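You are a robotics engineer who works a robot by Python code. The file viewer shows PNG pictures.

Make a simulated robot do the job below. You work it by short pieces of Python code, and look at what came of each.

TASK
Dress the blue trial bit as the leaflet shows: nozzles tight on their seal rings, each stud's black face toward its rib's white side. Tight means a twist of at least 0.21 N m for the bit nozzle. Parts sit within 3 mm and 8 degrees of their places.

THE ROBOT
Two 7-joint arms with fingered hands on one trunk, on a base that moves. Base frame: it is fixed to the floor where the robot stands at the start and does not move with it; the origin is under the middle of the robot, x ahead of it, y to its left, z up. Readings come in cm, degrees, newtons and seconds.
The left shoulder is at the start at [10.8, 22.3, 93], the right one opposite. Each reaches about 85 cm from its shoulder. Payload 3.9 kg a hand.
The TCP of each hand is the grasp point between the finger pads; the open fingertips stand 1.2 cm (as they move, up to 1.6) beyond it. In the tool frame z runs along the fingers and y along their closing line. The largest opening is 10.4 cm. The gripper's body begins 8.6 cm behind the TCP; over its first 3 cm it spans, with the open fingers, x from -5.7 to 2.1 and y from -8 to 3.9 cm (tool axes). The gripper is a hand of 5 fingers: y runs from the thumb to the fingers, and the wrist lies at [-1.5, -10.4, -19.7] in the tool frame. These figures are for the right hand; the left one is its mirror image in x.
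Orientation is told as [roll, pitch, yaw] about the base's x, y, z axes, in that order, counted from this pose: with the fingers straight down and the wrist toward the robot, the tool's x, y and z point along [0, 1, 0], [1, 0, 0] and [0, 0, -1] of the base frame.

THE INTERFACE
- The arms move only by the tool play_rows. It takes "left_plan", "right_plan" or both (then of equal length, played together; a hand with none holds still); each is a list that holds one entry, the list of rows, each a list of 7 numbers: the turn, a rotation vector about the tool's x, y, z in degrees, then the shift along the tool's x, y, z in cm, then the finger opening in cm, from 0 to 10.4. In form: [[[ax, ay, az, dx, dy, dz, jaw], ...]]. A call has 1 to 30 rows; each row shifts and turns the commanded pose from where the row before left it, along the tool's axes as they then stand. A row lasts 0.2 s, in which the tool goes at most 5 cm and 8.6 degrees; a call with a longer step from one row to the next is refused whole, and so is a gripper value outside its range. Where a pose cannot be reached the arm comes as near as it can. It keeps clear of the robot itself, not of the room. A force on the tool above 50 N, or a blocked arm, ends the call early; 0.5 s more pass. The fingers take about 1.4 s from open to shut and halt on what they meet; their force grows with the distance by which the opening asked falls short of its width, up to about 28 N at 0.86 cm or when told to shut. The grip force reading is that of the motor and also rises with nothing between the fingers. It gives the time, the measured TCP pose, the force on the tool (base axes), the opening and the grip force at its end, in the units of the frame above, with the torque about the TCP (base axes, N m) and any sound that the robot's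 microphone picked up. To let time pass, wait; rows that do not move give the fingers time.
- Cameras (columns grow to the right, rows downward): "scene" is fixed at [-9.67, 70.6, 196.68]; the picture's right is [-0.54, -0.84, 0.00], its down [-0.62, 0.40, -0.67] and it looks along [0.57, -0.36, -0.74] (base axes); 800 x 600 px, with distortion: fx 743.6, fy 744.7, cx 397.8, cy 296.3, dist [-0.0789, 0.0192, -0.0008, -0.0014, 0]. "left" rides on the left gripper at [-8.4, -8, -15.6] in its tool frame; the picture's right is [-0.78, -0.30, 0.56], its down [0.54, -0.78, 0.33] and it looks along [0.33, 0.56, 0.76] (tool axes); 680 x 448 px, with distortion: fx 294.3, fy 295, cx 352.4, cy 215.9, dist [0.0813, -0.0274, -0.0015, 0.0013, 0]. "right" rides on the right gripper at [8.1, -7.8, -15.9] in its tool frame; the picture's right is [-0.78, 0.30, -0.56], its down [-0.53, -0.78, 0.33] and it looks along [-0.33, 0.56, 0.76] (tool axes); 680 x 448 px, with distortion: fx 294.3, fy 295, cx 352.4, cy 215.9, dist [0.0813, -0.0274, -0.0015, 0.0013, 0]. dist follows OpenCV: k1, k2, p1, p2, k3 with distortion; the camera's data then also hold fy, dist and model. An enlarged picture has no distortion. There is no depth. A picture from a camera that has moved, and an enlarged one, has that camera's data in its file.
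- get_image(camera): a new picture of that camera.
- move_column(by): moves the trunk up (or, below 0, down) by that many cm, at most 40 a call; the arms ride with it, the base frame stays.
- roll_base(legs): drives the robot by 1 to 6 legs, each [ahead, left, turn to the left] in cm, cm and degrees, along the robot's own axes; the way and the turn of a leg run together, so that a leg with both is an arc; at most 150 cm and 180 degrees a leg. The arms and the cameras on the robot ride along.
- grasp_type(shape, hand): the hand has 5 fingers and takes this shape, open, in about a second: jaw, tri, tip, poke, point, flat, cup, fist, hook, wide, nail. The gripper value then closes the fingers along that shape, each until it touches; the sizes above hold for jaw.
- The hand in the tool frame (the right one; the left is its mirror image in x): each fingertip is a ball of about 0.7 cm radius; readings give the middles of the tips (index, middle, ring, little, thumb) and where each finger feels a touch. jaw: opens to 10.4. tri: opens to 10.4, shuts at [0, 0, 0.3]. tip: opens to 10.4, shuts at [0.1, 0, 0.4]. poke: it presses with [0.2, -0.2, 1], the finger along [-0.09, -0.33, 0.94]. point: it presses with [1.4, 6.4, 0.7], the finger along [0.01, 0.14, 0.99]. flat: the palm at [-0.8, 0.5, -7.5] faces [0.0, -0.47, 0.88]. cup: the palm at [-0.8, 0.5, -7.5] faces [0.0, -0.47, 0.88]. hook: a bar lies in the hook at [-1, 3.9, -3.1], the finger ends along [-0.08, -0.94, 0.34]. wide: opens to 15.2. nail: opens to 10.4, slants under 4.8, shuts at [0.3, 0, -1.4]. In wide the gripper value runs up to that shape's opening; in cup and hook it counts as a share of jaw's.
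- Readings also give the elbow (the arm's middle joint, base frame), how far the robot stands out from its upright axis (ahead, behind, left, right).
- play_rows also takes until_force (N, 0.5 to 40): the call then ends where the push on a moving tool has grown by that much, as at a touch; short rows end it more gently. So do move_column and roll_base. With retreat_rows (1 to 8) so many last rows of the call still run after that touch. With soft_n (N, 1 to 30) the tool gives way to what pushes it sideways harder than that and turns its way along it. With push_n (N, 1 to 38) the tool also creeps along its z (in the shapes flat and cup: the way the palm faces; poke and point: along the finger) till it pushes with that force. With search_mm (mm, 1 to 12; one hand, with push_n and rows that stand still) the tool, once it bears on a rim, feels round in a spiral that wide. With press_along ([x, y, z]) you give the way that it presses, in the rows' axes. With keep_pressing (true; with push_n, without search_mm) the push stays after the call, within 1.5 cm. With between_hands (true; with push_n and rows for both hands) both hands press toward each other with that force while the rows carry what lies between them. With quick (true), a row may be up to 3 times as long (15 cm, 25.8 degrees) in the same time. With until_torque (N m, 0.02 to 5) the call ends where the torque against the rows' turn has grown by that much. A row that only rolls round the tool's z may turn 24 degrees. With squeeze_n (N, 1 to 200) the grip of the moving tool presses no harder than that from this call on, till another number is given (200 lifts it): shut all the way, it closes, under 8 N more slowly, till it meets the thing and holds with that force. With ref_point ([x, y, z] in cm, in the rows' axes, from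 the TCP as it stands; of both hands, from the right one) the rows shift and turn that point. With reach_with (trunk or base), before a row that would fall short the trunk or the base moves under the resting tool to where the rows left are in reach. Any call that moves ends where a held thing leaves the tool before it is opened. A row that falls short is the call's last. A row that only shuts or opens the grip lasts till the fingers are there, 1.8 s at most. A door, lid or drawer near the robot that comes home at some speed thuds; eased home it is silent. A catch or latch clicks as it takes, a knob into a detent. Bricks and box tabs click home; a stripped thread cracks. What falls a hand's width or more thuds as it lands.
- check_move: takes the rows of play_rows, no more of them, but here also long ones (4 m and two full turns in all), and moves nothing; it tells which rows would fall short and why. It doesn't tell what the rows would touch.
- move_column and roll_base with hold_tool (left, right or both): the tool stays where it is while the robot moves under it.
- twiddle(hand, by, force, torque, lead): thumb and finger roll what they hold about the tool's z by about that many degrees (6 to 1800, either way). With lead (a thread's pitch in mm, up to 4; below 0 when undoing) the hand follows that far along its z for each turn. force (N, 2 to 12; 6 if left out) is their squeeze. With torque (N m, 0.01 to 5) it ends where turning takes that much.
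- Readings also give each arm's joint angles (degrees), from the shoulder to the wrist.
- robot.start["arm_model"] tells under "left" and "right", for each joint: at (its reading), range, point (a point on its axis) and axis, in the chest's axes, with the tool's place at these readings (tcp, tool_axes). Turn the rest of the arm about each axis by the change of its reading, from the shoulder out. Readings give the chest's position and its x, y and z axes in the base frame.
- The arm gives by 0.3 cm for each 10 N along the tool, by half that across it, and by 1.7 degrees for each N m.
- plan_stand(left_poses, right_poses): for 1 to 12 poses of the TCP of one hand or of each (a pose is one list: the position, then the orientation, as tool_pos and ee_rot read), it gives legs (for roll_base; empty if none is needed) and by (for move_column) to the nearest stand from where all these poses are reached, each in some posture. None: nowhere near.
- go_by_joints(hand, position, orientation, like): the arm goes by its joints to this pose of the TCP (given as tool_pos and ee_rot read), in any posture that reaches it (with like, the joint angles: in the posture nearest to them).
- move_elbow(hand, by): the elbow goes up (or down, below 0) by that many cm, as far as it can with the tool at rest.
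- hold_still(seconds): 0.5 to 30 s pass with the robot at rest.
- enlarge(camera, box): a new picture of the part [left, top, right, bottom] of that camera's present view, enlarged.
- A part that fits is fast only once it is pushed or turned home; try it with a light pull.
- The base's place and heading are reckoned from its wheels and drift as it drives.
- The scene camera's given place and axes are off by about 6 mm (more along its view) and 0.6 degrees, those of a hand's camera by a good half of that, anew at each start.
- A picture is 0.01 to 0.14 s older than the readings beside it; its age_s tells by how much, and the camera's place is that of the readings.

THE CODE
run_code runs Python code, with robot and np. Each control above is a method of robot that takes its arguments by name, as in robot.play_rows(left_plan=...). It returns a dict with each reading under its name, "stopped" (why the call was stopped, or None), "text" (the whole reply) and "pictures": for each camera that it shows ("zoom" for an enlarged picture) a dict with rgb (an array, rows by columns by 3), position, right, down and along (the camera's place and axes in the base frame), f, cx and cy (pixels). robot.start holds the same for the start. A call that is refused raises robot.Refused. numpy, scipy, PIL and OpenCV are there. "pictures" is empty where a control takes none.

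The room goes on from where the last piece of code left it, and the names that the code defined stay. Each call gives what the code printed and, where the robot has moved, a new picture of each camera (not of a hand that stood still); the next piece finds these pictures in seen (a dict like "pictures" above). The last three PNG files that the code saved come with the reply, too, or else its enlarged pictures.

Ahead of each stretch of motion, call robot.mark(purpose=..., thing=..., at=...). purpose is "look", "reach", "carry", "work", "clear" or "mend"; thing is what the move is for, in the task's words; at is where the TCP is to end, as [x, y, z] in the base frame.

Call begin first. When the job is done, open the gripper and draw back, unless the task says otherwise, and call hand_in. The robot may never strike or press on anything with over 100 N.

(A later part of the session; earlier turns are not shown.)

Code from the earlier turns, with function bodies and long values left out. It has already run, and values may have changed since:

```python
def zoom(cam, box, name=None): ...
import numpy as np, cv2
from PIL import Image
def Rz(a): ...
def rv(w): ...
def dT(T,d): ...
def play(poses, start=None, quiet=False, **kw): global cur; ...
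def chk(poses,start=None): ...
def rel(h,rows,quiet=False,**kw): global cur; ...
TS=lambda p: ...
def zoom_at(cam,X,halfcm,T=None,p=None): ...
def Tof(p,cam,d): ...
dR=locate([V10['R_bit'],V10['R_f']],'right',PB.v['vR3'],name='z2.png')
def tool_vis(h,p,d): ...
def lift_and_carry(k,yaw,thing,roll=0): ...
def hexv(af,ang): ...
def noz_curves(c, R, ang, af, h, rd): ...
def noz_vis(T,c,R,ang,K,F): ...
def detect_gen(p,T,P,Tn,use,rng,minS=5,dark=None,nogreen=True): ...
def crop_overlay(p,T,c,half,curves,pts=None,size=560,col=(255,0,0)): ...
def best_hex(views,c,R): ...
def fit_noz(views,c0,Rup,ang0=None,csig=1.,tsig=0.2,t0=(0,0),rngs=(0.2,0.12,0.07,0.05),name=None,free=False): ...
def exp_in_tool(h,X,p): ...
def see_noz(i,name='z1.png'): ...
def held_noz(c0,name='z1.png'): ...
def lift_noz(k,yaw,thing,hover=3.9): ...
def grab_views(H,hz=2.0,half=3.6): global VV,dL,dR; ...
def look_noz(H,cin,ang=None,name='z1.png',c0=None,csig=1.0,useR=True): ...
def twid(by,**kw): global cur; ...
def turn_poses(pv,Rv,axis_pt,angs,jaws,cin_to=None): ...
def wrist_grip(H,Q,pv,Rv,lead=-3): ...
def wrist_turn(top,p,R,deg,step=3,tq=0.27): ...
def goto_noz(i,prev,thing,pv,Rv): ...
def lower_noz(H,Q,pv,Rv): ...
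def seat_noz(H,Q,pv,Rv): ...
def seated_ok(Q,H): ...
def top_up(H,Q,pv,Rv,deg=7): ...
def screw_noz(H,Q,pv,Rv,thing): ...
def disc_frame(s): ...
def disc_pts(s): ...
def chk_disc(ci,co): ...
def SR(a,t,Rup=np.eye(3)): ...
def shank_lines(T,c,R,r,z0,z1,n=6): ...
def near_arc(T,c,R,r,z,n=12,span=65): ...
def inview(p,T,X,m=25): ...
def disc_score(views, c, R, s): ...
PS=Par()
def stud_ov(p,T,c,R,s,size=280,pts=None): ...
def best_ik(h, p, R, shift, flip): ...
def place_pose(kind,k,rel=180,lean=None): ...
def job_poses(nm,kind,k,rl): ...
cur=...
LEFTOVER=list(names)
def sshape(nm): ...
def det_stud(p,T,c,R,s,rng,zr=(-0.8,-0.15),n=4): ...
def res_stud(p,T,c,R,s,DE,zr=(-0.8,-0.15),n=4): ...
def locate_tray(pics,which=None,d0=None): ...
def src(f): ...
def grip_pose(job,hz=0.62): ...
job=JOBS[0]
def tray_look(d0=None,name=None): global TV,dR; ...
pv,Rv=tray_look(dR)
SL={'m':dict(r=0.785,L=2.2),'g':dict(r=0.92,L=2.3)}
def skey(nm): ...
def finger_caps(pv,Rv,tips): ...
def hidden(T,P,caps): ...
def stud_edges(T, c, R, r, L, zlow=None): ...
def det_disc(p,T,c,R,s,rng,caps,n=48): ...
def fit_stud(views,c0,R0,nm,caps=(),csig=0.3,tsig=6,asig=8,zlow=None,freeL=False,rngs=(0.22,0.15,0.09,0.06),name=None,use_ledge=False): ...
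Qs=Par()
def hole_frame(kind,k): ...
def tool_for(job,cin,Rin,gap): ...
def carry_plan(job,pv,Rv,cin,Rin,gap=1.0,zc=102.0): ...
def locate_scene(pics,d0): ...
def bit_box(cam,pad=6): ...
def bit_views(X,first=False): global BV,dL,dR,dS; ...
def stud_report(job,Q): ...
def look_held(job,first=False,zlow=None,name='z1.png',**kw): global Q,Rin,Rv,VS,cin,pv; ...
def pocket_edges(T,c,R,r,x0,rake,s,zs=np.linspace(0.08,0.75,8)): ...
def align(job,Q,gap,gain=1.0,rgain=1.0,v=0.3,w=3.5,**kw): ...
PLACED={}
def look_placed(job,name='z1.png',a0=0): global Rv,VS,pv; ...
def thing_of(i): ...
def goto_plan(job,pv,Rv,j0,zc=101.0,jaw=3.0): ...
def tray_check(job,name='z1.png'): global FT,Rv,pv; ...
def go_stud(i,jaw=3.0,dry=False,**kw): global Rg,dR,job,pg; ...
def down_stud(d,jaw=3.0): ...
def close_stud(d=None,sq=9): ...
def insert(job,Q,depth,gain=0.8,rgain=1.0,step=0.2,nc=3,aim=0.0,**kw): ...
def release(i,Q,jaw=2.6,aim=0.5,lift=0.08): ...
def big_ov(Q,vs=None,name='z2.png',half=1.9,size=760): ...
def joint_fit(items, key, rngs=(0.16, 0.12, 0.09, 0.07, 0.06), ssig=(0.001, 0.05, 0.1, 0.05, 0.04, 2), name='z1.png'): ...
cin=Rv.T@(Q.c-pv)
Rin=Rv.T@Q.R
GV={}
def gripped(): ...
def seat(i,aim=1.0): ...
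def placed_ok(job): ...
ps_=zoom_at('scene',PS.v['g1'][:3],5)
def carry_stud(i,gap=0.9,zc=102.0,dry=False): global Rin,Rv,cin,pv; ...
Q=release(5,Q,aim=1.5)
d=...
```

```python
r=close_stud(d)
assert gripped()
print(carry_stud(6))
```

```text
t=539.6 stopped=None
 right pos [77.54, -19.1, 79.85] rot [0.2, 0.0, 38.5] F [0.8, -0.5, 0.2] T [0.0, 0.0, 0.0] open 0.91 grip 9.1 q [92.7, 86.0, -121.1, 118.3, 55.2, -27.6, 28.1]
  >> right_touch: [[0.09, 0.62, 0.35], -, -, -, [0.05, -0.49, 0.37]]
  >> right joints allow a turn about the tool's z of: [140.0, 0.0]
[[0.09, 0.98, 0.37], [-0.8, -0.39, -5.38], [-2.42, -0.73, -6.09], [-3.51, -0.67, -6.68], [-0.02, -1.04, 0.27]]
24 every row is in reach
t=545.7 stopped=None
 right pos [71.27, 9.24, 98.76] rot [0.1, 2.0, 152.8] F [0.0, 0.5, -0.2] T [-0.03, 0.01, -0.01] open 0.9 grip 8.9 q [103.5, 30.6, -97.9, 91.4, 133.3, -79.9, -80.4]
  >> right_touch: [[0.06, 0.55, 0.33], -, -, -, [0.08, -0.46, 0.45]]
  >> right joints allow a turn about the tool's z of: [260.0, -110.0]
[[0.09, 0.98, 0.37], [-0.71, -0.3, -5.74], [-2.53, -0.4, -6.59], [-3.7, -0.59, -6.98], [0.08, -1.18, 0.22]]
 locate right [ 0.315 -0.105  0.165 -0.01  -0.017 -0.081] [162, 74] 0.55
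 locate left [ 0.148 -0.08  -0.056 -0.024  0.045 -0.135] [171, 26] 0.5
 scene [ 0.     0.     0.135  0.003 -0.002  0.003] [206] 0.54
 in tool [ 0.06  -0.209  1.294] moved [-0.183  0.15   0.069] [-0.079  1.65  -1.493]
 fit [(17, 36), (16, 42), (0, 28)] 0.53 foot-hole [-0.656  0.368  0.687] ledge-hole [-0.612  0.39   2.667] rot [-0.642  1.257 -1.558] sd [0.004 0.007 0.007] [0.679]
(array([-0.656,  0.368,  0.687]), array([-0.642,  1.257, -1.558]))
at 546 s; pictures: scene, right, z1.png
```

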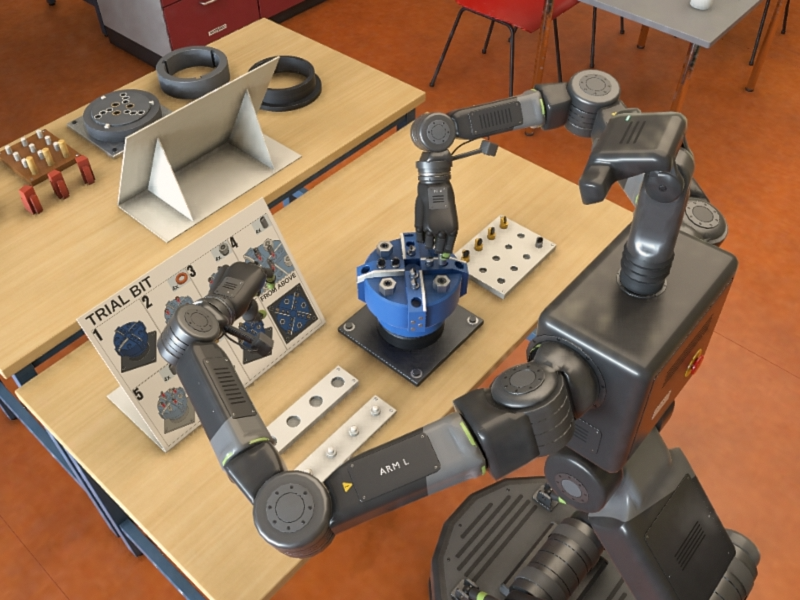

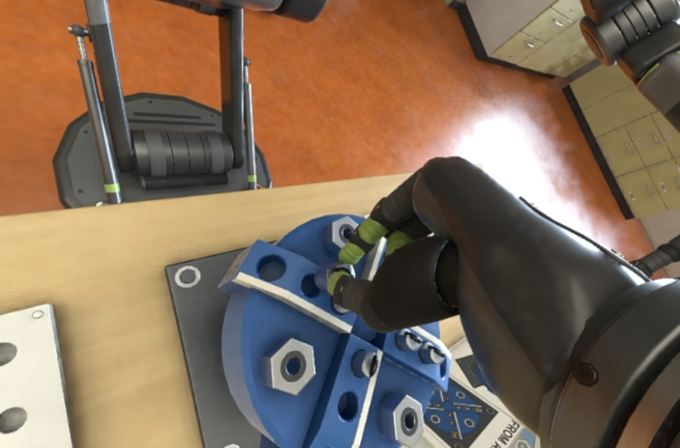

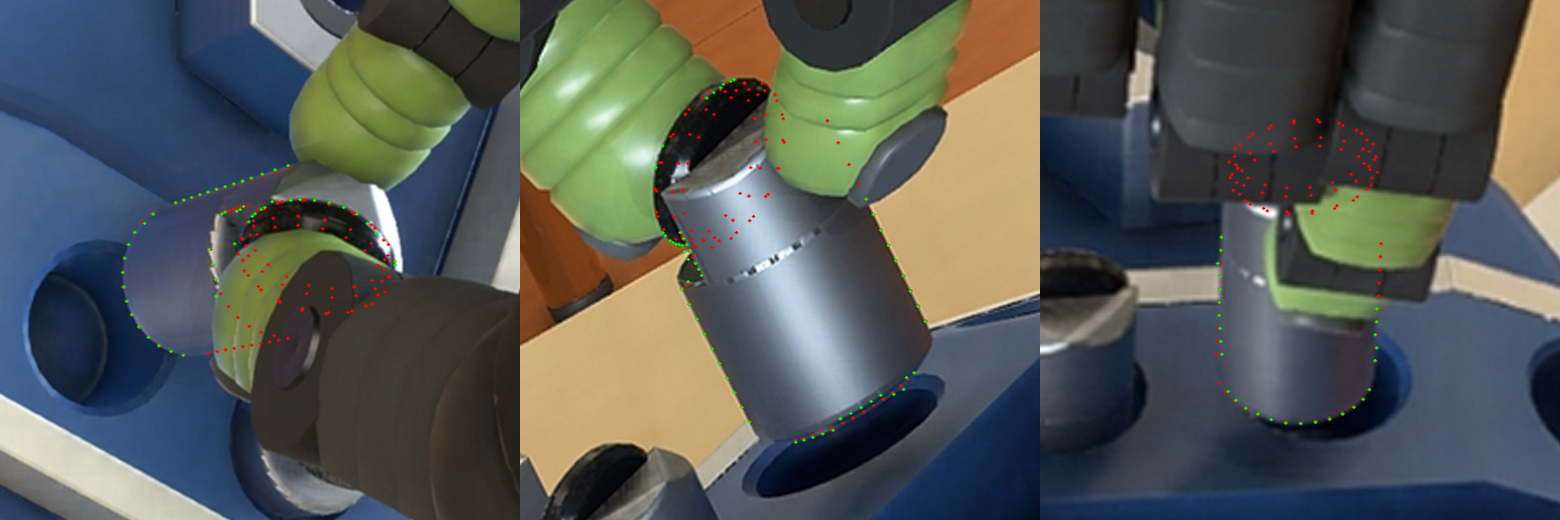

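```python
print(seat(6))
```

```text
fit [(17, 36), (16, 42), (0, 28)] 0.53 foot-hole [-0.656  0.368  0.687] ledge-hole [-0.612  0.39   2.667] rot [-0.642  1.257 -1.558] sd [0.004 0.007 0.007] [0.679]
t=546.8 stopped=None
 right pos [71.53, 8.85, 98.36] rot [-0.3, 3.0, 154.1] F [-0.8, 0.3, -0.4] T [0.0, 0.01, 0.01] open 0.9 grip 9.1 q [103.4, 30.9, -98.1, 91.8, 132.1, -80.3, -81.6]
  >> right_touch: [[0.12, 0.6, 0.39], -, -, -, [0.15, -0.45, 0.44]]
  >> right joints allow a turn about the tool's z of: [260.0, -110.0]
 locate right [ 0.236 -0.227  0.195 -0.143 -0.045  0.028] [156, 69] 0.52
 locate left [ 0.154 -0.072 -0.056 -0.017  0.039 -0.152] [170, 25] 0.5
 scene [ 0.     0.     0.118  0.003 -0.002  0.012] [209] 0.53
 in tool [ 0.059 -0.211  1.3  ] moved [-0.001 -0.002  0.006] [ 0.203  0.034 -0.596]
 fit [(16, 37), (16, 37), (0, 28)] 0.45 foot-hole [-0.096  0.139  0.231] ledge-hole [-0.091  0.14   2.211] rot [-0.027  0.126 -0.769] sd [0.004 0.007 0.006] [0.653]
t=549.9 stopped=stopped in row 12 (right hand): the force on the tool changed by as much as was asked; the commanded pose now lies on the row's line, as far along as the tool got
 right pos [71.7, 8.76, 96.51] rot [-0.4, 3.6, 155.9] F [-1.0, -1.2, 1.1] T [0.0, 0.04, -0.02] open 0.85 grip 9.3 q [101.3, 30.6, -98.3, 91.9, 129.9, -80.0, -83.5]
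  >> right_touch: [[0.08, 0.6, 0.33], -, -, -, [0.1, -0.52, 0.42]]
  >> right joints allow a turn about the tool's z of: [220.0, -110.0]
  >> stopped in row 12 (right hand): the force on the tool changed by as much as was asked; the commanded pose now lies on the row's line, as far along as the tool got
 locate right [0.272 0.013 0.288 0.205 0.138 0.159] [136, 47] 0.65
 locate left [ 0.154 -0.056 -0.051 -0.01   0.045 -0.17 ] [161, 14] 0.46
 scene [ 0.     0.     0.134  0.004 -0.002  0.013] [194] 0.53
 in tool [ 0.109 -0.224  1.221] moved [ 0.05  -0.013 -0.079] [-0.473  0.841  3.605]
 fit [(18, 16), (12, 10), (0, 1)] 0.47 foot-hole [-0.003  0.035 -1.555] ledge-hole [0.019 0.05  0.425] rot [-0.398  0.66   4.617] sd [0.01  0.017 0.012] [0.583]
(array([-0.003,  0.035, -1.555]), array([-0.398,  0.66 ,  4.617]))
at 550 s; pictures: scene, right, z1.png
```

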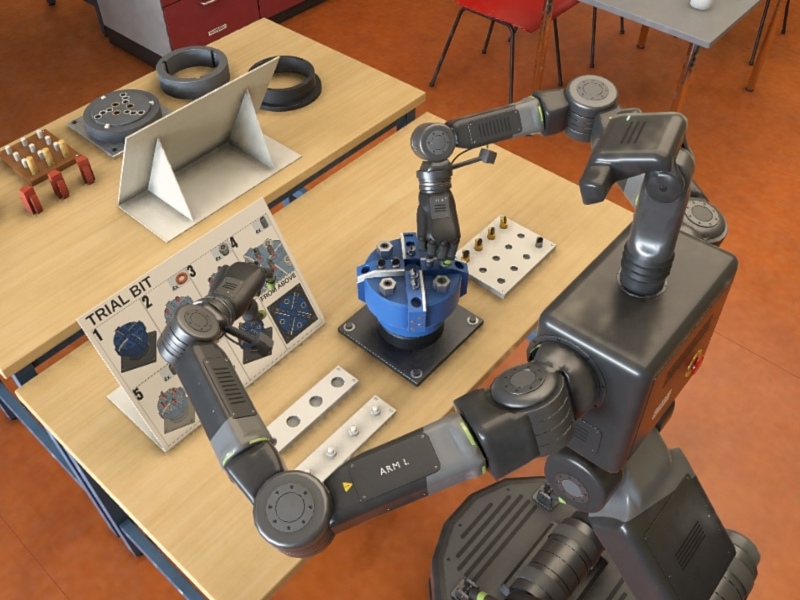

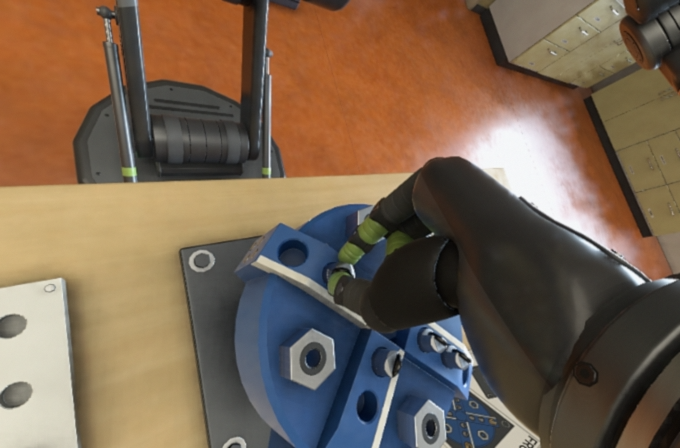

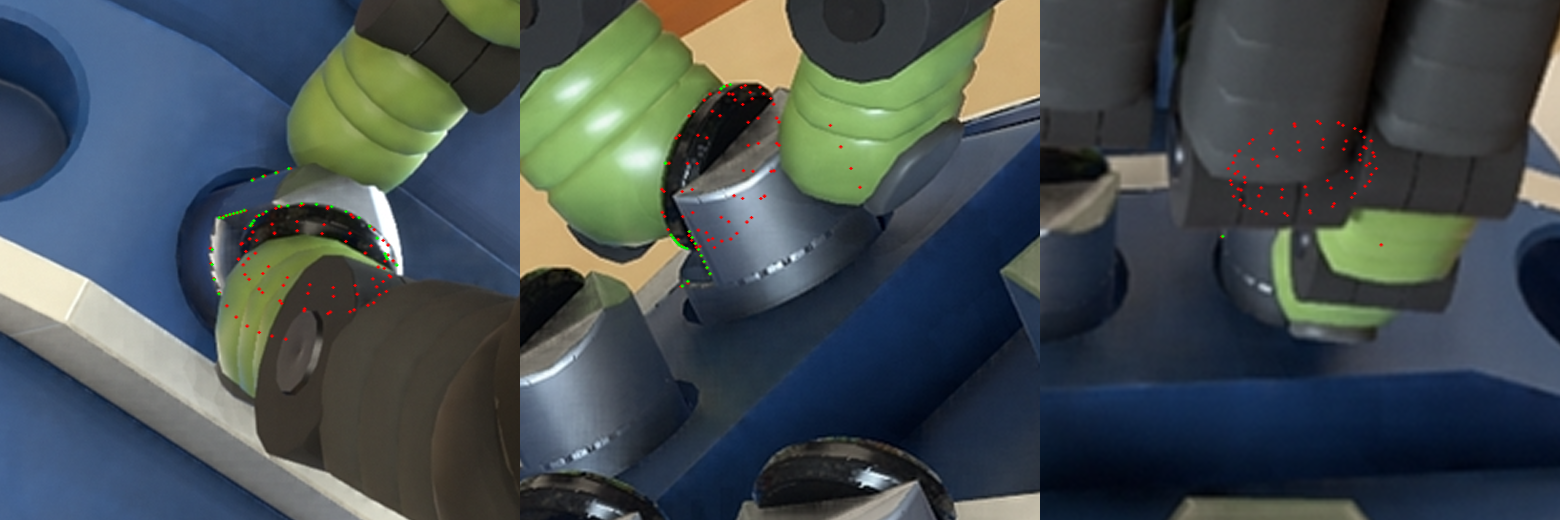

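```python
Q=release(6,Q,aim=0.3);Image.fromarray(np.hstack(Q.ims)).save('z0.png')
if placed_ok(job):
    d=go_stud(7)
    if d is not False: d=down_stud(d)
```

```text
t=551.9 stopped=None
 right pos [71.86, 8.7, 98.7] rot [-0.4, 3.3, 151.6] F [-0.5, -0.1, 0.2] T [0.0, 0.02, -0.01] open 3.05 grip 0.0 q [102.8, 31.9, -96.6, 92.4, 130.9, -79.9, -79.0]
  >> right joints allow a turn about the tool's z of: [250.0, -110.0]
 locate right [ 0.256 -0.075  0.291  0.138  0.04   0.07 ] [127, 57] 0.63
 locate left [ 0.181 -0.087 -0.074 -0.046 -0.007 -0.182] [168, 43] 0.57
 scene [ 0.     0.     0.196  0.004 -0.001  0.008] [223] 0.58
 fit [(28, 22), (24, 13), (5, 1)] 0.48 foot-hole [ 0.012 -0.02  -1.567] ledge-hole [ 0.025 -0.004  0.413] rot [-0.47   0.382  0.118] sd [0.007 0.012 0.008] [0.595]
('f3', 2, 0, 0) 16 every row is in reach
t=555.9 stopped=None
 right pos [78.99, -23.96, 82.35] rot [-0.4, 0.2, 163.3] F [0.1, 0.0, 0.1] T [0.0, -0.02, 0.01] open 3.06 grip 0.0 q [84.5, 61.2, -102.8, 75.3, 117.7, -95.3, -136.4]
  >> right joints allow a turn about the tool's z of: [110.0, -50.0]
 tray [ 0.206 -0.027  0.08   0.281 -0.014 -0.414] 2 0.66
 seen [ 78.969 -23.991  82.312] [ -0.651   0.193 163.91 ] to go [-0.137  0.042  2.42 ] turn [-0.191  0.652  0.293] own fit [ 0.026 -0.065 -0.004] [-4.774] [(20, 20)]
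t=557.3 stopped=None
 right pos [79.13, -23.97, 79.8] rot [-0.4, 0.2, 163.3] F [-0.4, 0.5, 0.3] T [0.03, -0.02, -0.03] open 3.06 grip 0.0 q [81.5, 59.1, -104.0, 72.4, 117.7, -92.2, -138.6]
  >> right joints allow a turn about the tool's z of: [110.0, -50.0]
 tray [ 0.157 -0.097  0.053  0.253 -0.076 -0.446] 1 0.58
 seen [ 79.049 -23.888  79.96 ] [ -0.542   0.276 164.002] to go [-0.043  0.082  0.067] turn [-0.274  0.543  0.385] own fit [ 0.036 -0.066 -0.003] [-5.349] [(19, 21)]
at 557 s; pictures: scene, right, z0.png, z1.png
```

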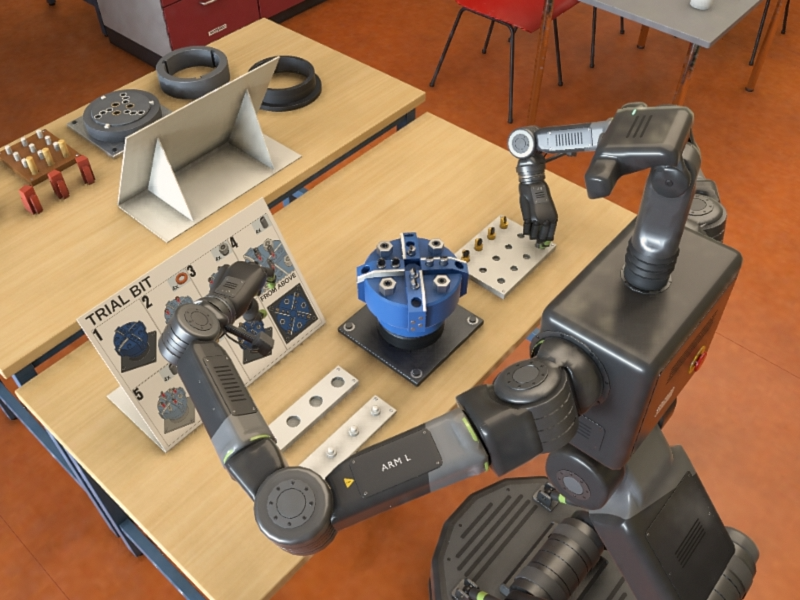

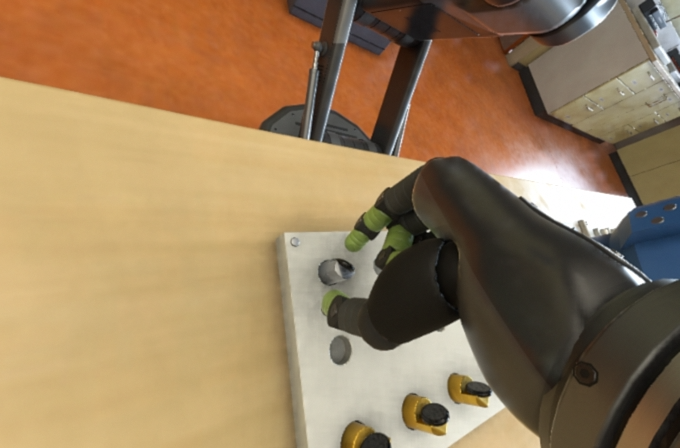

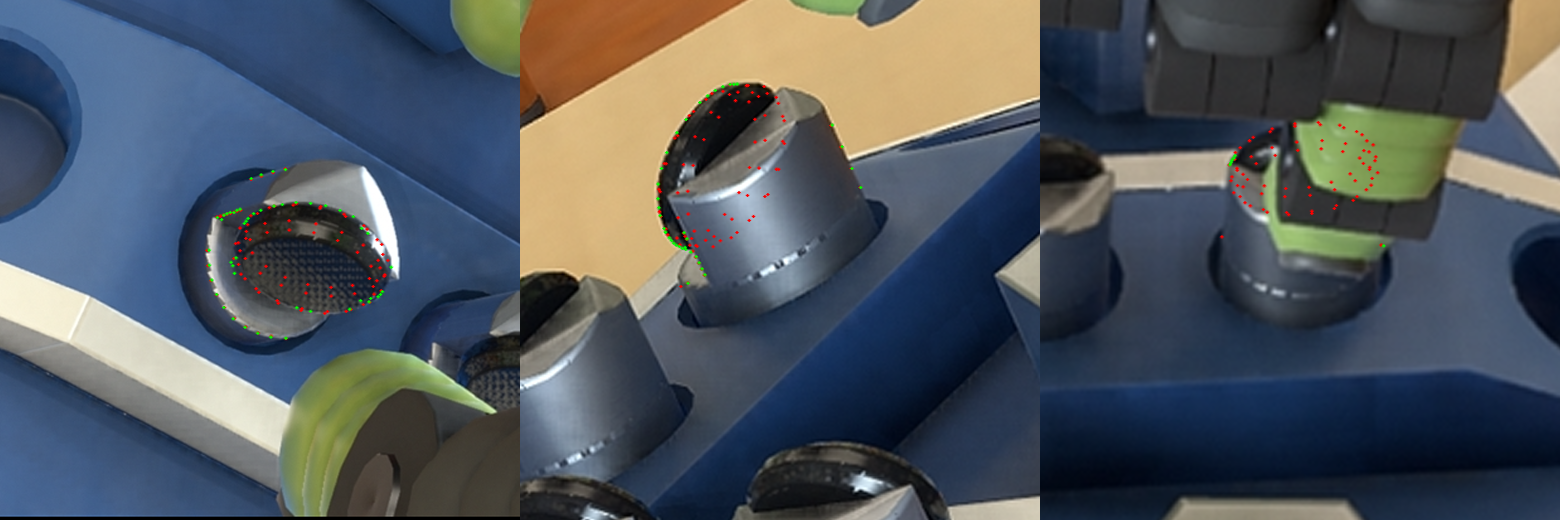

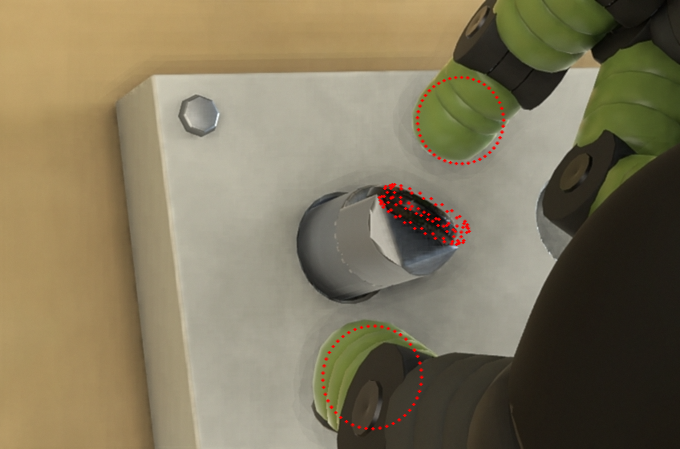

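```python
pgold=zoom('right',[335,345,500,447])
dR=locate_tray([pgold],['g1','g2'],np.array([0.2,-0.15,0.25,0,0,0.1]));pv,Rv=tool_vis('right',FT,dR);T=Tof(FT,'right',dR);x=PS.v['f3']
caps=finger_caps(pv,Rv,cur['right_fingertips'])
for a0 in (0,-8):
    q=fit_stud([(FT,T)],x[:3],Rz(x[3]+a0),'f3',caps,csig=[.2,.2,0.02],tsig=1,asig=10,zlow=-1.0,rngs=(0.2,0.15,0.1,0.08,0.06),name='z1.png')
    print(q.c-x[:3],a0+q.v['a'],q.n,q.rms,'in tool',Rv.T@(q.c-pv),pv)
big_ov(q,[(FT,T)])
```

```text
tray [ 0.224 -0.184  0.295 -0.078  0.106  0.241] 2 0.56
[ 0.051 -0.121 -0.002] [-2.194] [(25, 22)] 0.4561591924057502 in tool [0.321 0.008 1.   ] [ 78.966 -23.702  79.834]
[ 0.008  0.027 -0.003] [-7.831] [(21, 21)] 0.49699908068584986 in tool [0.191 0.092 1.001] [ 78.966 -23.702  79.834]
at 557 s; pictures: z1.png, z2.png
```

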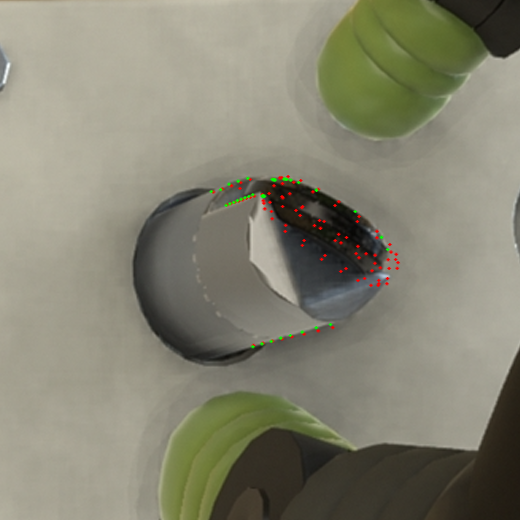

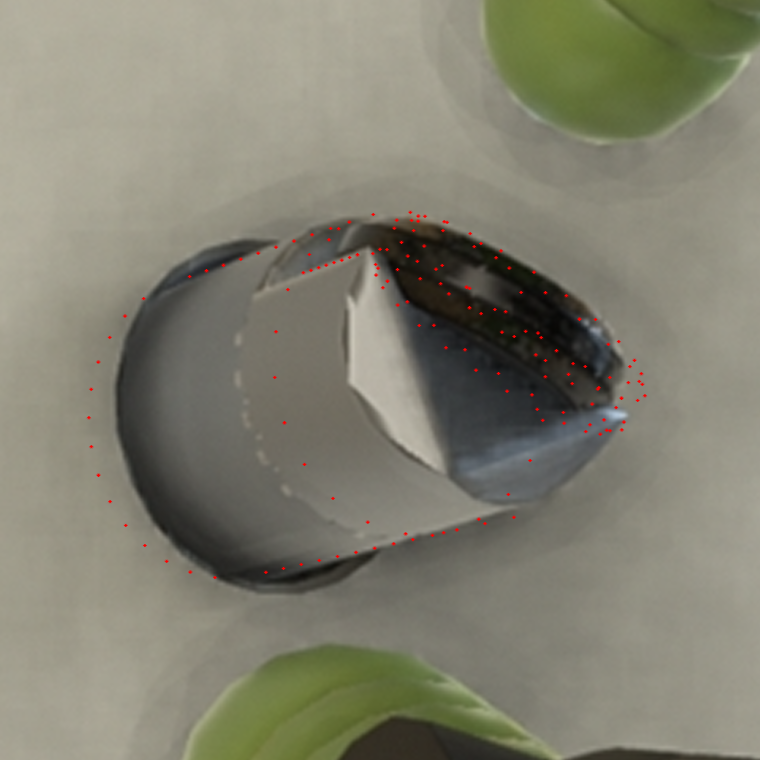

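```python
q=fit_stud([(FT,T)],x[:3]+[.05,-.12,0],Rz(x[3]-1),'f3',caps,csig=[.2,.2,0.02],tsig=0.5,asig=10,zlow=-1.0,rngs=(0.1,0.08,0.06,0.05))
print(q.c-x[:3],-1+q.v['a'],q.n,q.rms,'in tool',Rv.T@(q.c-pv),pv);big_ov(q,[(FT,T)])
```

```text
[ 0.052 -0.124 -0.001] [-2.622] [(25, 22)] 0.43737181269440895 in tool [0.324 0.006 0.999] [ 78.966 -23.702  79.834]
at 557 s; pictures: z2.png
```

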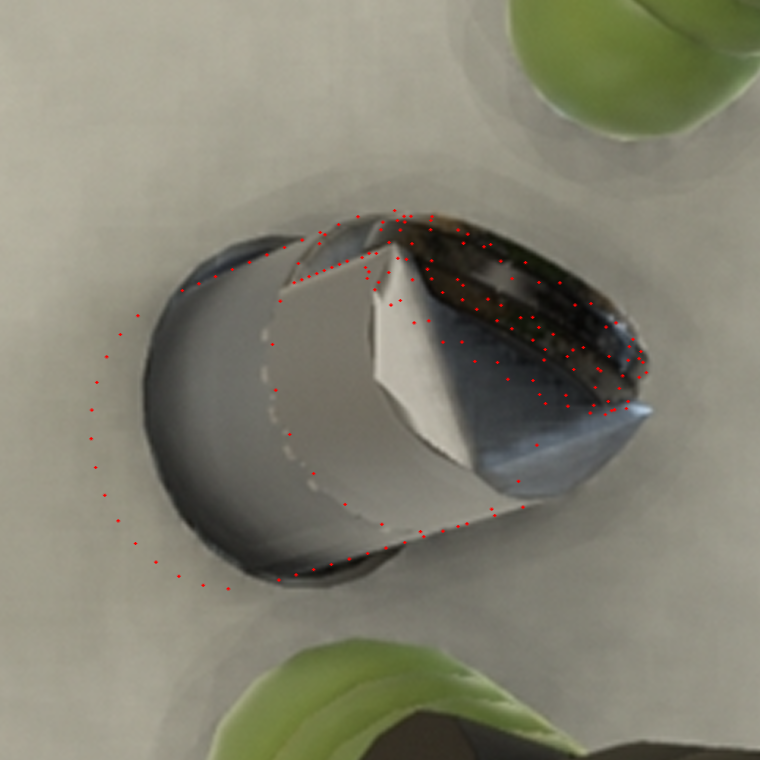

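```python
PS.v['f3'][:3]=q.c;PS.v['f3'][3]-=2.5
def close_stud(d=None,sq=9):
    global pv
    rows=[[0,0,0,0,0,0,0]]
    if d is not None and (np.abs(d[:2]).max()>0.1 or abs(d[2])>0.1):
        rows=[[0,0,0,d[0]*0.7,d[1]*0.7,d[2]*0.9,2.6]]+rows;pv=pv+Rv@(np.array(d)*0.85)
    r=rel('right',rows,squeeze_n=sq);print(cur['right_fingertips']);return r
r=close_stud(np.array([0.2,-0.11,0.0]))
assert gripped()
print(carry_stud(7))
```

```text
t=559.4 stopped=None
 right pos [79.03, -23.97, 79.83] rot [-0.4, 0.2, 163.3] F [0.1, 1.0, 0.8] T [0.0, 0.01, 0.0] open 0.85 grip 9.4 q [81.4, 59.2, -104.0, 72.4, 117.7, -92.3, -138.7]
  >> right_touch: [[0.22, 0.39, 0.44], -, -, -, [0.17, -0.83, 0.32]]
  >> right joints allow a turn about the tool's z of: [110.0, -50.0]
[[0.19, 0.91, 0.4], [-0.76, -0.19, -5.26], [-2.46, -0.68, -6.16], [-3.61, -0.66, -6.75], [0.03, -1.31, 0.28]]
22 every row is in reach
t=565.0 stopped=None
 right pos [79.7, 10.99, 98.84] rot [-1.3, -4.5, 64.4] F [0.2, 0.0, -0.1] T [-0.02, -0.01, 0.0] open 0.81 grip 8.8 q [112.2, 42.0, -110.1, 110.2, 82.4, -40.1, 26.3]
  >> right_touch: [[0.16, 0.41, 0.55], -, -, -, [0.05, -0.65, 0.28]]
  >> right joints allow a turn about the tool's z of: [180.0, -180.0]
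[[0.19, 0.91, 0.4], [-0.76, -0.23, -5.88], [-2.55, -0.42, -6.65], [-3.71, -0.49, -6.98], [0.03, -1.31, 0.28]]
 locate right [-0.06  -0.261 -0.    -0.145 -0.126 -0.068] [216, 45] 0.71
 locate left [ 0.153 -0.084 -0.112 -0.069 -0.015  0.012] [171, 48] 0.48
 scene [ 0.     0.     0.101  0.007 -0.     0.006] [177] 0.56
 in tool [ 0.225 -0.026  1.212] moved [ 0.021 -0.106  0.114] [-0.77   1.502  2.293]
 fit [(15, 32), (14, 52), (26, 47)] 0.58 foot-hole [-0.198  0.069  0.701] ledge-hole [-0.132  0.103  2.68 ] rot [-0.932  1.959  2.621] sd [0.005 0.005 0.006] [0.572]
(array([-0.198,  0.069,  0.701]), array([-0.932,  1.959,  2.621]))
at 565 s; pictures: scene, right, z1.png
```

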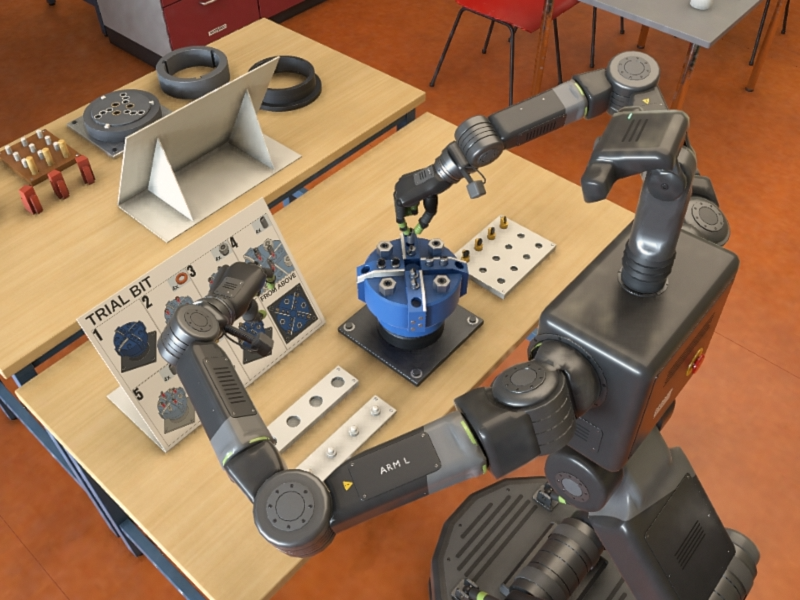

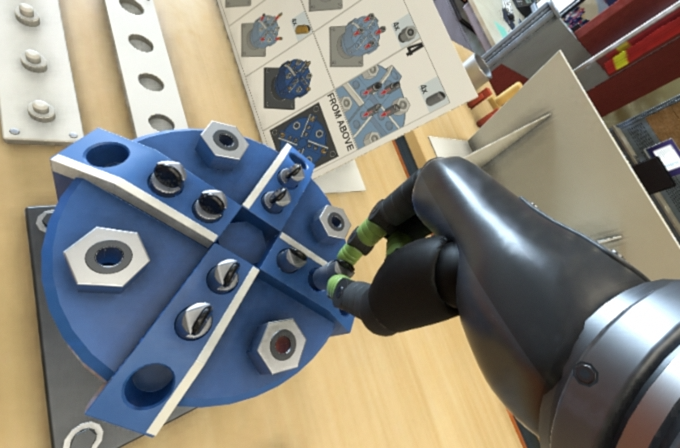

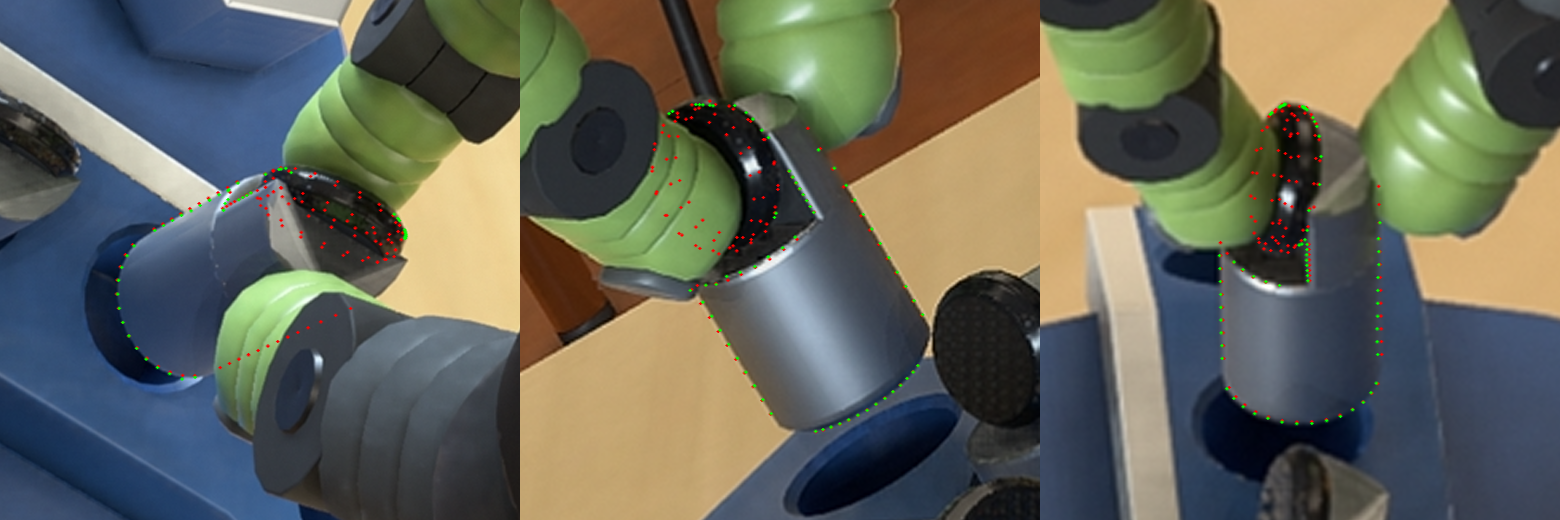

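```python
print(seat(7))
```

```text
fit [(15, 32), (14, 52), (26, 47)] 0.58 foot-hole [-0.198  0.069  0.701] ledge-hole [-0.132  0.103  2.68 ] rot [-0.932  1.959  2.621] sd [0.005 0.005 0.006] [0.572]
t=565.8 stopped=None
 right pos [79.73, 10.91, 98.39] rot [-0.1, -6.6, 62.1] F [-0.3, 0.4, -0.9] T [0.0, -0.02, -0.01] open 0.81 grip 8.7 q [111.1, 43.3, -110.2, 111.7, 77.4, -38.3, 31.9]
  >> right_touch: [[0.23, 0.38, 0.48], -, -, -, [0.07, -0.71, 0.34]]
  >> right joints allow a turn about the tool's z of: [150.0, -180.0]
 locate right [-0.053 -0.238  0.038 -0.142 -0.075 -0.125] [215, 39] 0.71
 locate left [ 0.168 -0.076 -0.125 -0.06  -0.045 -0.006] [169, 46] 0.57
 scene [ 0.     0.     0.095  0.007 -0.     0.005] [172] 0.58
 in tool [ 0.214 -0.049  1.214] moved [-0.011 -0.023  0.002] [-0.091 -0.261 -1.014]
 fit [(15, 31), (16, 49), (25, 47)] 0.48 foot-hole [-0.086  0.025  0.305] ledge-hole [-0.1    0.026  2.285] rot [-0.024 -0.419 -0.648] sd [0.005 0.005 0.006] [0.559]
t=569.1 stopped=stopped in row 13 (right hand): the force on the tool changed by as much as was asked; the commanded pose now lies on the row's line, as far along as the tool got
 right pos [79.81, 10.93, 96.38] rot [-0.2, -6.2, 63.2] F [0.8, -0.2, 1.2] T [0.01, 0.01, 0.0] open 0.81 grip 9.0 q [110.4, 42.6, -112.2, 111.1, 76.5, -36.2, 31.3]
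  >> right_touch: [[0.14, 0.49, 0.5], -, -, -, [0.11, -0.76, 0.35]]
  >> right joints allow a turn about the tool's z of: [150.0, -180.0]
  >> stopped in row 13 (right hand): the force on the tool changed by as much as was asked; the commanded pose now lies on the row's line, as far along as the tool got
 locate right [-0.054 -0.22   0.068 -0.346 -0.113 -0.141] [204, 38] 0.7
 locate left [ 0.195 -0.073 -0.132 -0.07  -0.072  0.001] [167, 37] 0.57
 scene [ 0.     0.     0.09   0.007 -0.001  0.004] [164] 0.58
 in tool [ 0.209 -0.047  1.166] moved [-0.005  0.002 -0.048] [-0.627  1.33  -1.789]
 fit [(10, 5), (18, 20), (15, 15)] 0.63 foot-hole [-0.065  0.007 -1.569] ledge-hole [-0.015  0.034  0.41 ] rot [-0.797  1.454 -1.387] sd [0.012 0.013 0.01 ] [0.8]
(array([-0.065,  0.007, -1.569]), array([-0.797,  1.454, -1.387]))
at 569 s; pictures: scene, right, z1.png
```

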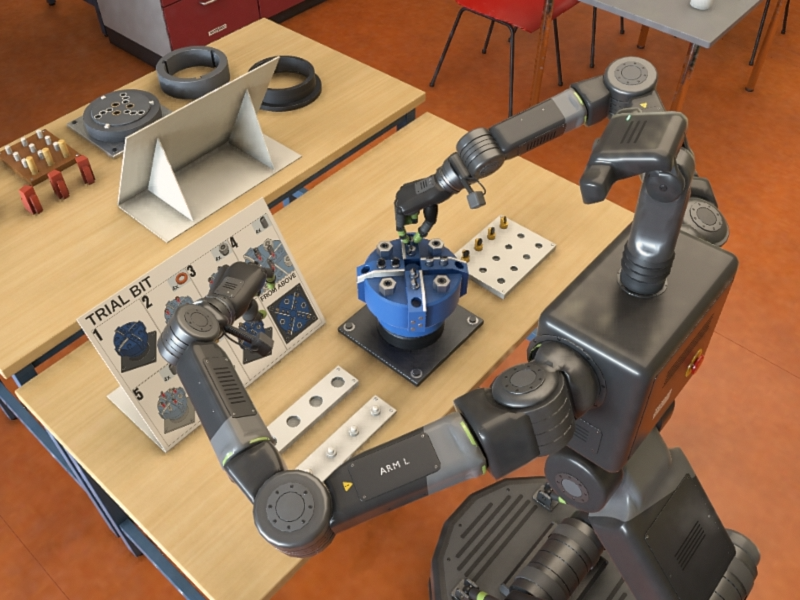

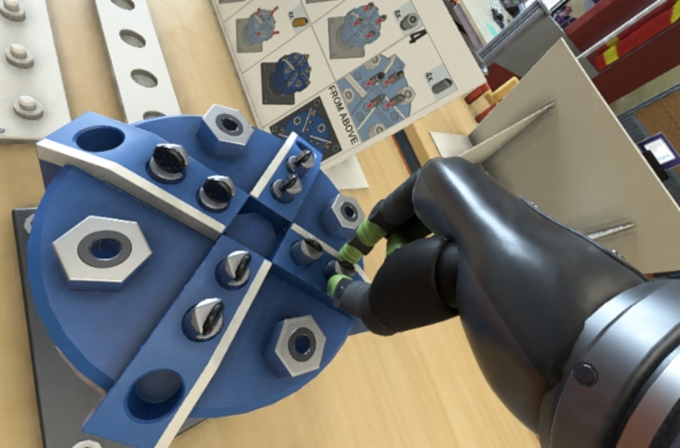

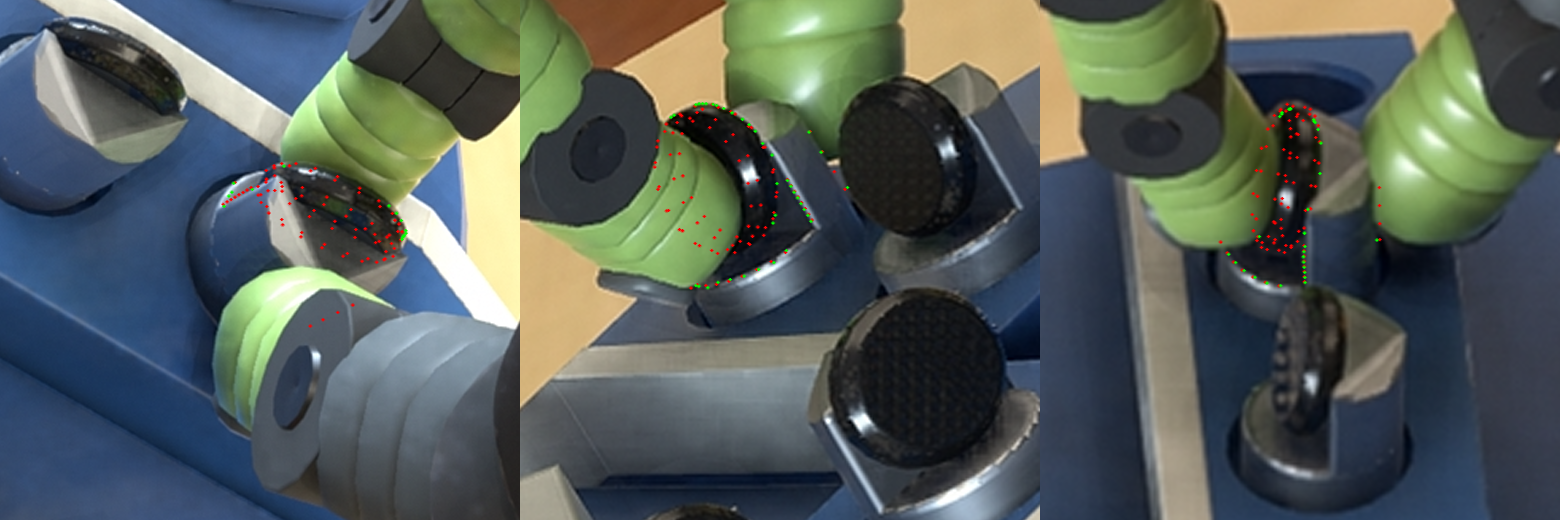

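```python
Q=release(7,Q,aim=0.5);Image.fromarray(np.hstack(Q.ims)).save('z0.png')
print(PLACED)
s_old=PS.v['sg'].copy();PS.v['sg']=np.array([0.94,0.15,0.875,0.867,0.3,17.]);SL['g']=dict(r=0.94,L=2.1)
names=['g0','g1','g2','g3']
items=[(GV[nm],PS.v[nm][:3]-[0,0,0.125],Rz(PS.v[nm][3]),[],-1.0,[.1,.1,.15],0.7) for nm in names]
J=joint_fit(items,'g',name='z1.png')
```

```text
t=571.2 stopped=None
 right pos [79.68, 10.95, 98.77] rot [-0.3, -6.1, 65.1] F [-0.6, 0.2, 0.2] T [0.01, -0.02, 0.01] open 2.79 grip 0.0 q [112.3, 43.1, -110.4, 110.4, 83.6, -37.8, 24.6]
  >> right joints allow a turn about the tool's z of: [180.0, -180.0]
 locate right [ 0.026 -0.378  0.086 -0.352 -0.109 -0.188] [217, 44] 0.71
 locate left [ 0.184 -0.091 -0.146 -0.063 -0.071  0.016] [164, 52] 0.55
 scene [ 0.     0.     0.074  0.006 -0.001  0.005] [187] 0.54
 fit [(17, 11), (38, 20), (14, 16)] 0.5 foot-hole [-0.018 -0.038 -1.57 ] ledge-hole [-0.    -0.013  0.41 ] rot [-0.748  0.508  0.35 ] sd [0.008 0.008 0.007] [0.527]
{(1, 1): (array([ 0.036,  0.016, -1.508]), array([-0.261, -1.135, -1.075])), (1, 2): (array([ 0.01 , -0.019, -1.484]), array([-0.145,  0.236, -1.931])), (1, 3): (array([-0.006,  0.001, -1.57 ]), array([-0.359,  0.063,  1.675])), (1, 0): (array([-0.043, -0.057, -1.578]), array([-0.54 ,  0.678,  0.773])), (2, 2): (array([-0.034, -0.002, -1.608]), array([-0.19 ,  0.296, -0.568])), (2, 1): (array([ 0.034,  0.08 , -1.592]), array([ 0.939, -0.533, -0.689])), (2, 3): (array([ 0.012, -0.02 , -1.567]), array([-0.47 ,  0.382,  0.118])), (2, 0): (array([-0.018, -0.038, -1.57 ]), array([-0.748,  0.508,  0.35 ]))}
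shape [ 0.94   0.139  0.868  0.874  0.282 16.88 ] [0.001 0.007 0.014 0.004 0.016 0.69 ] [2.099] [0.948] rms 0.5650336974616237
0 [ 0.01  -0.013  0.01 ] [-0.291  0.38 ] [-0.121]
1 [ 0.017 -0.028  0.039] [-0.041  0.532] [-0.833]
2 [ 0.011 -0.015  0.024] [-0.26   0.196] [-0.]
3 [0.035 0.014 0.003] [-0.327 -0.461] [1.828]
at 571 s; pictures: scene, right, z0.png, z1.png
```

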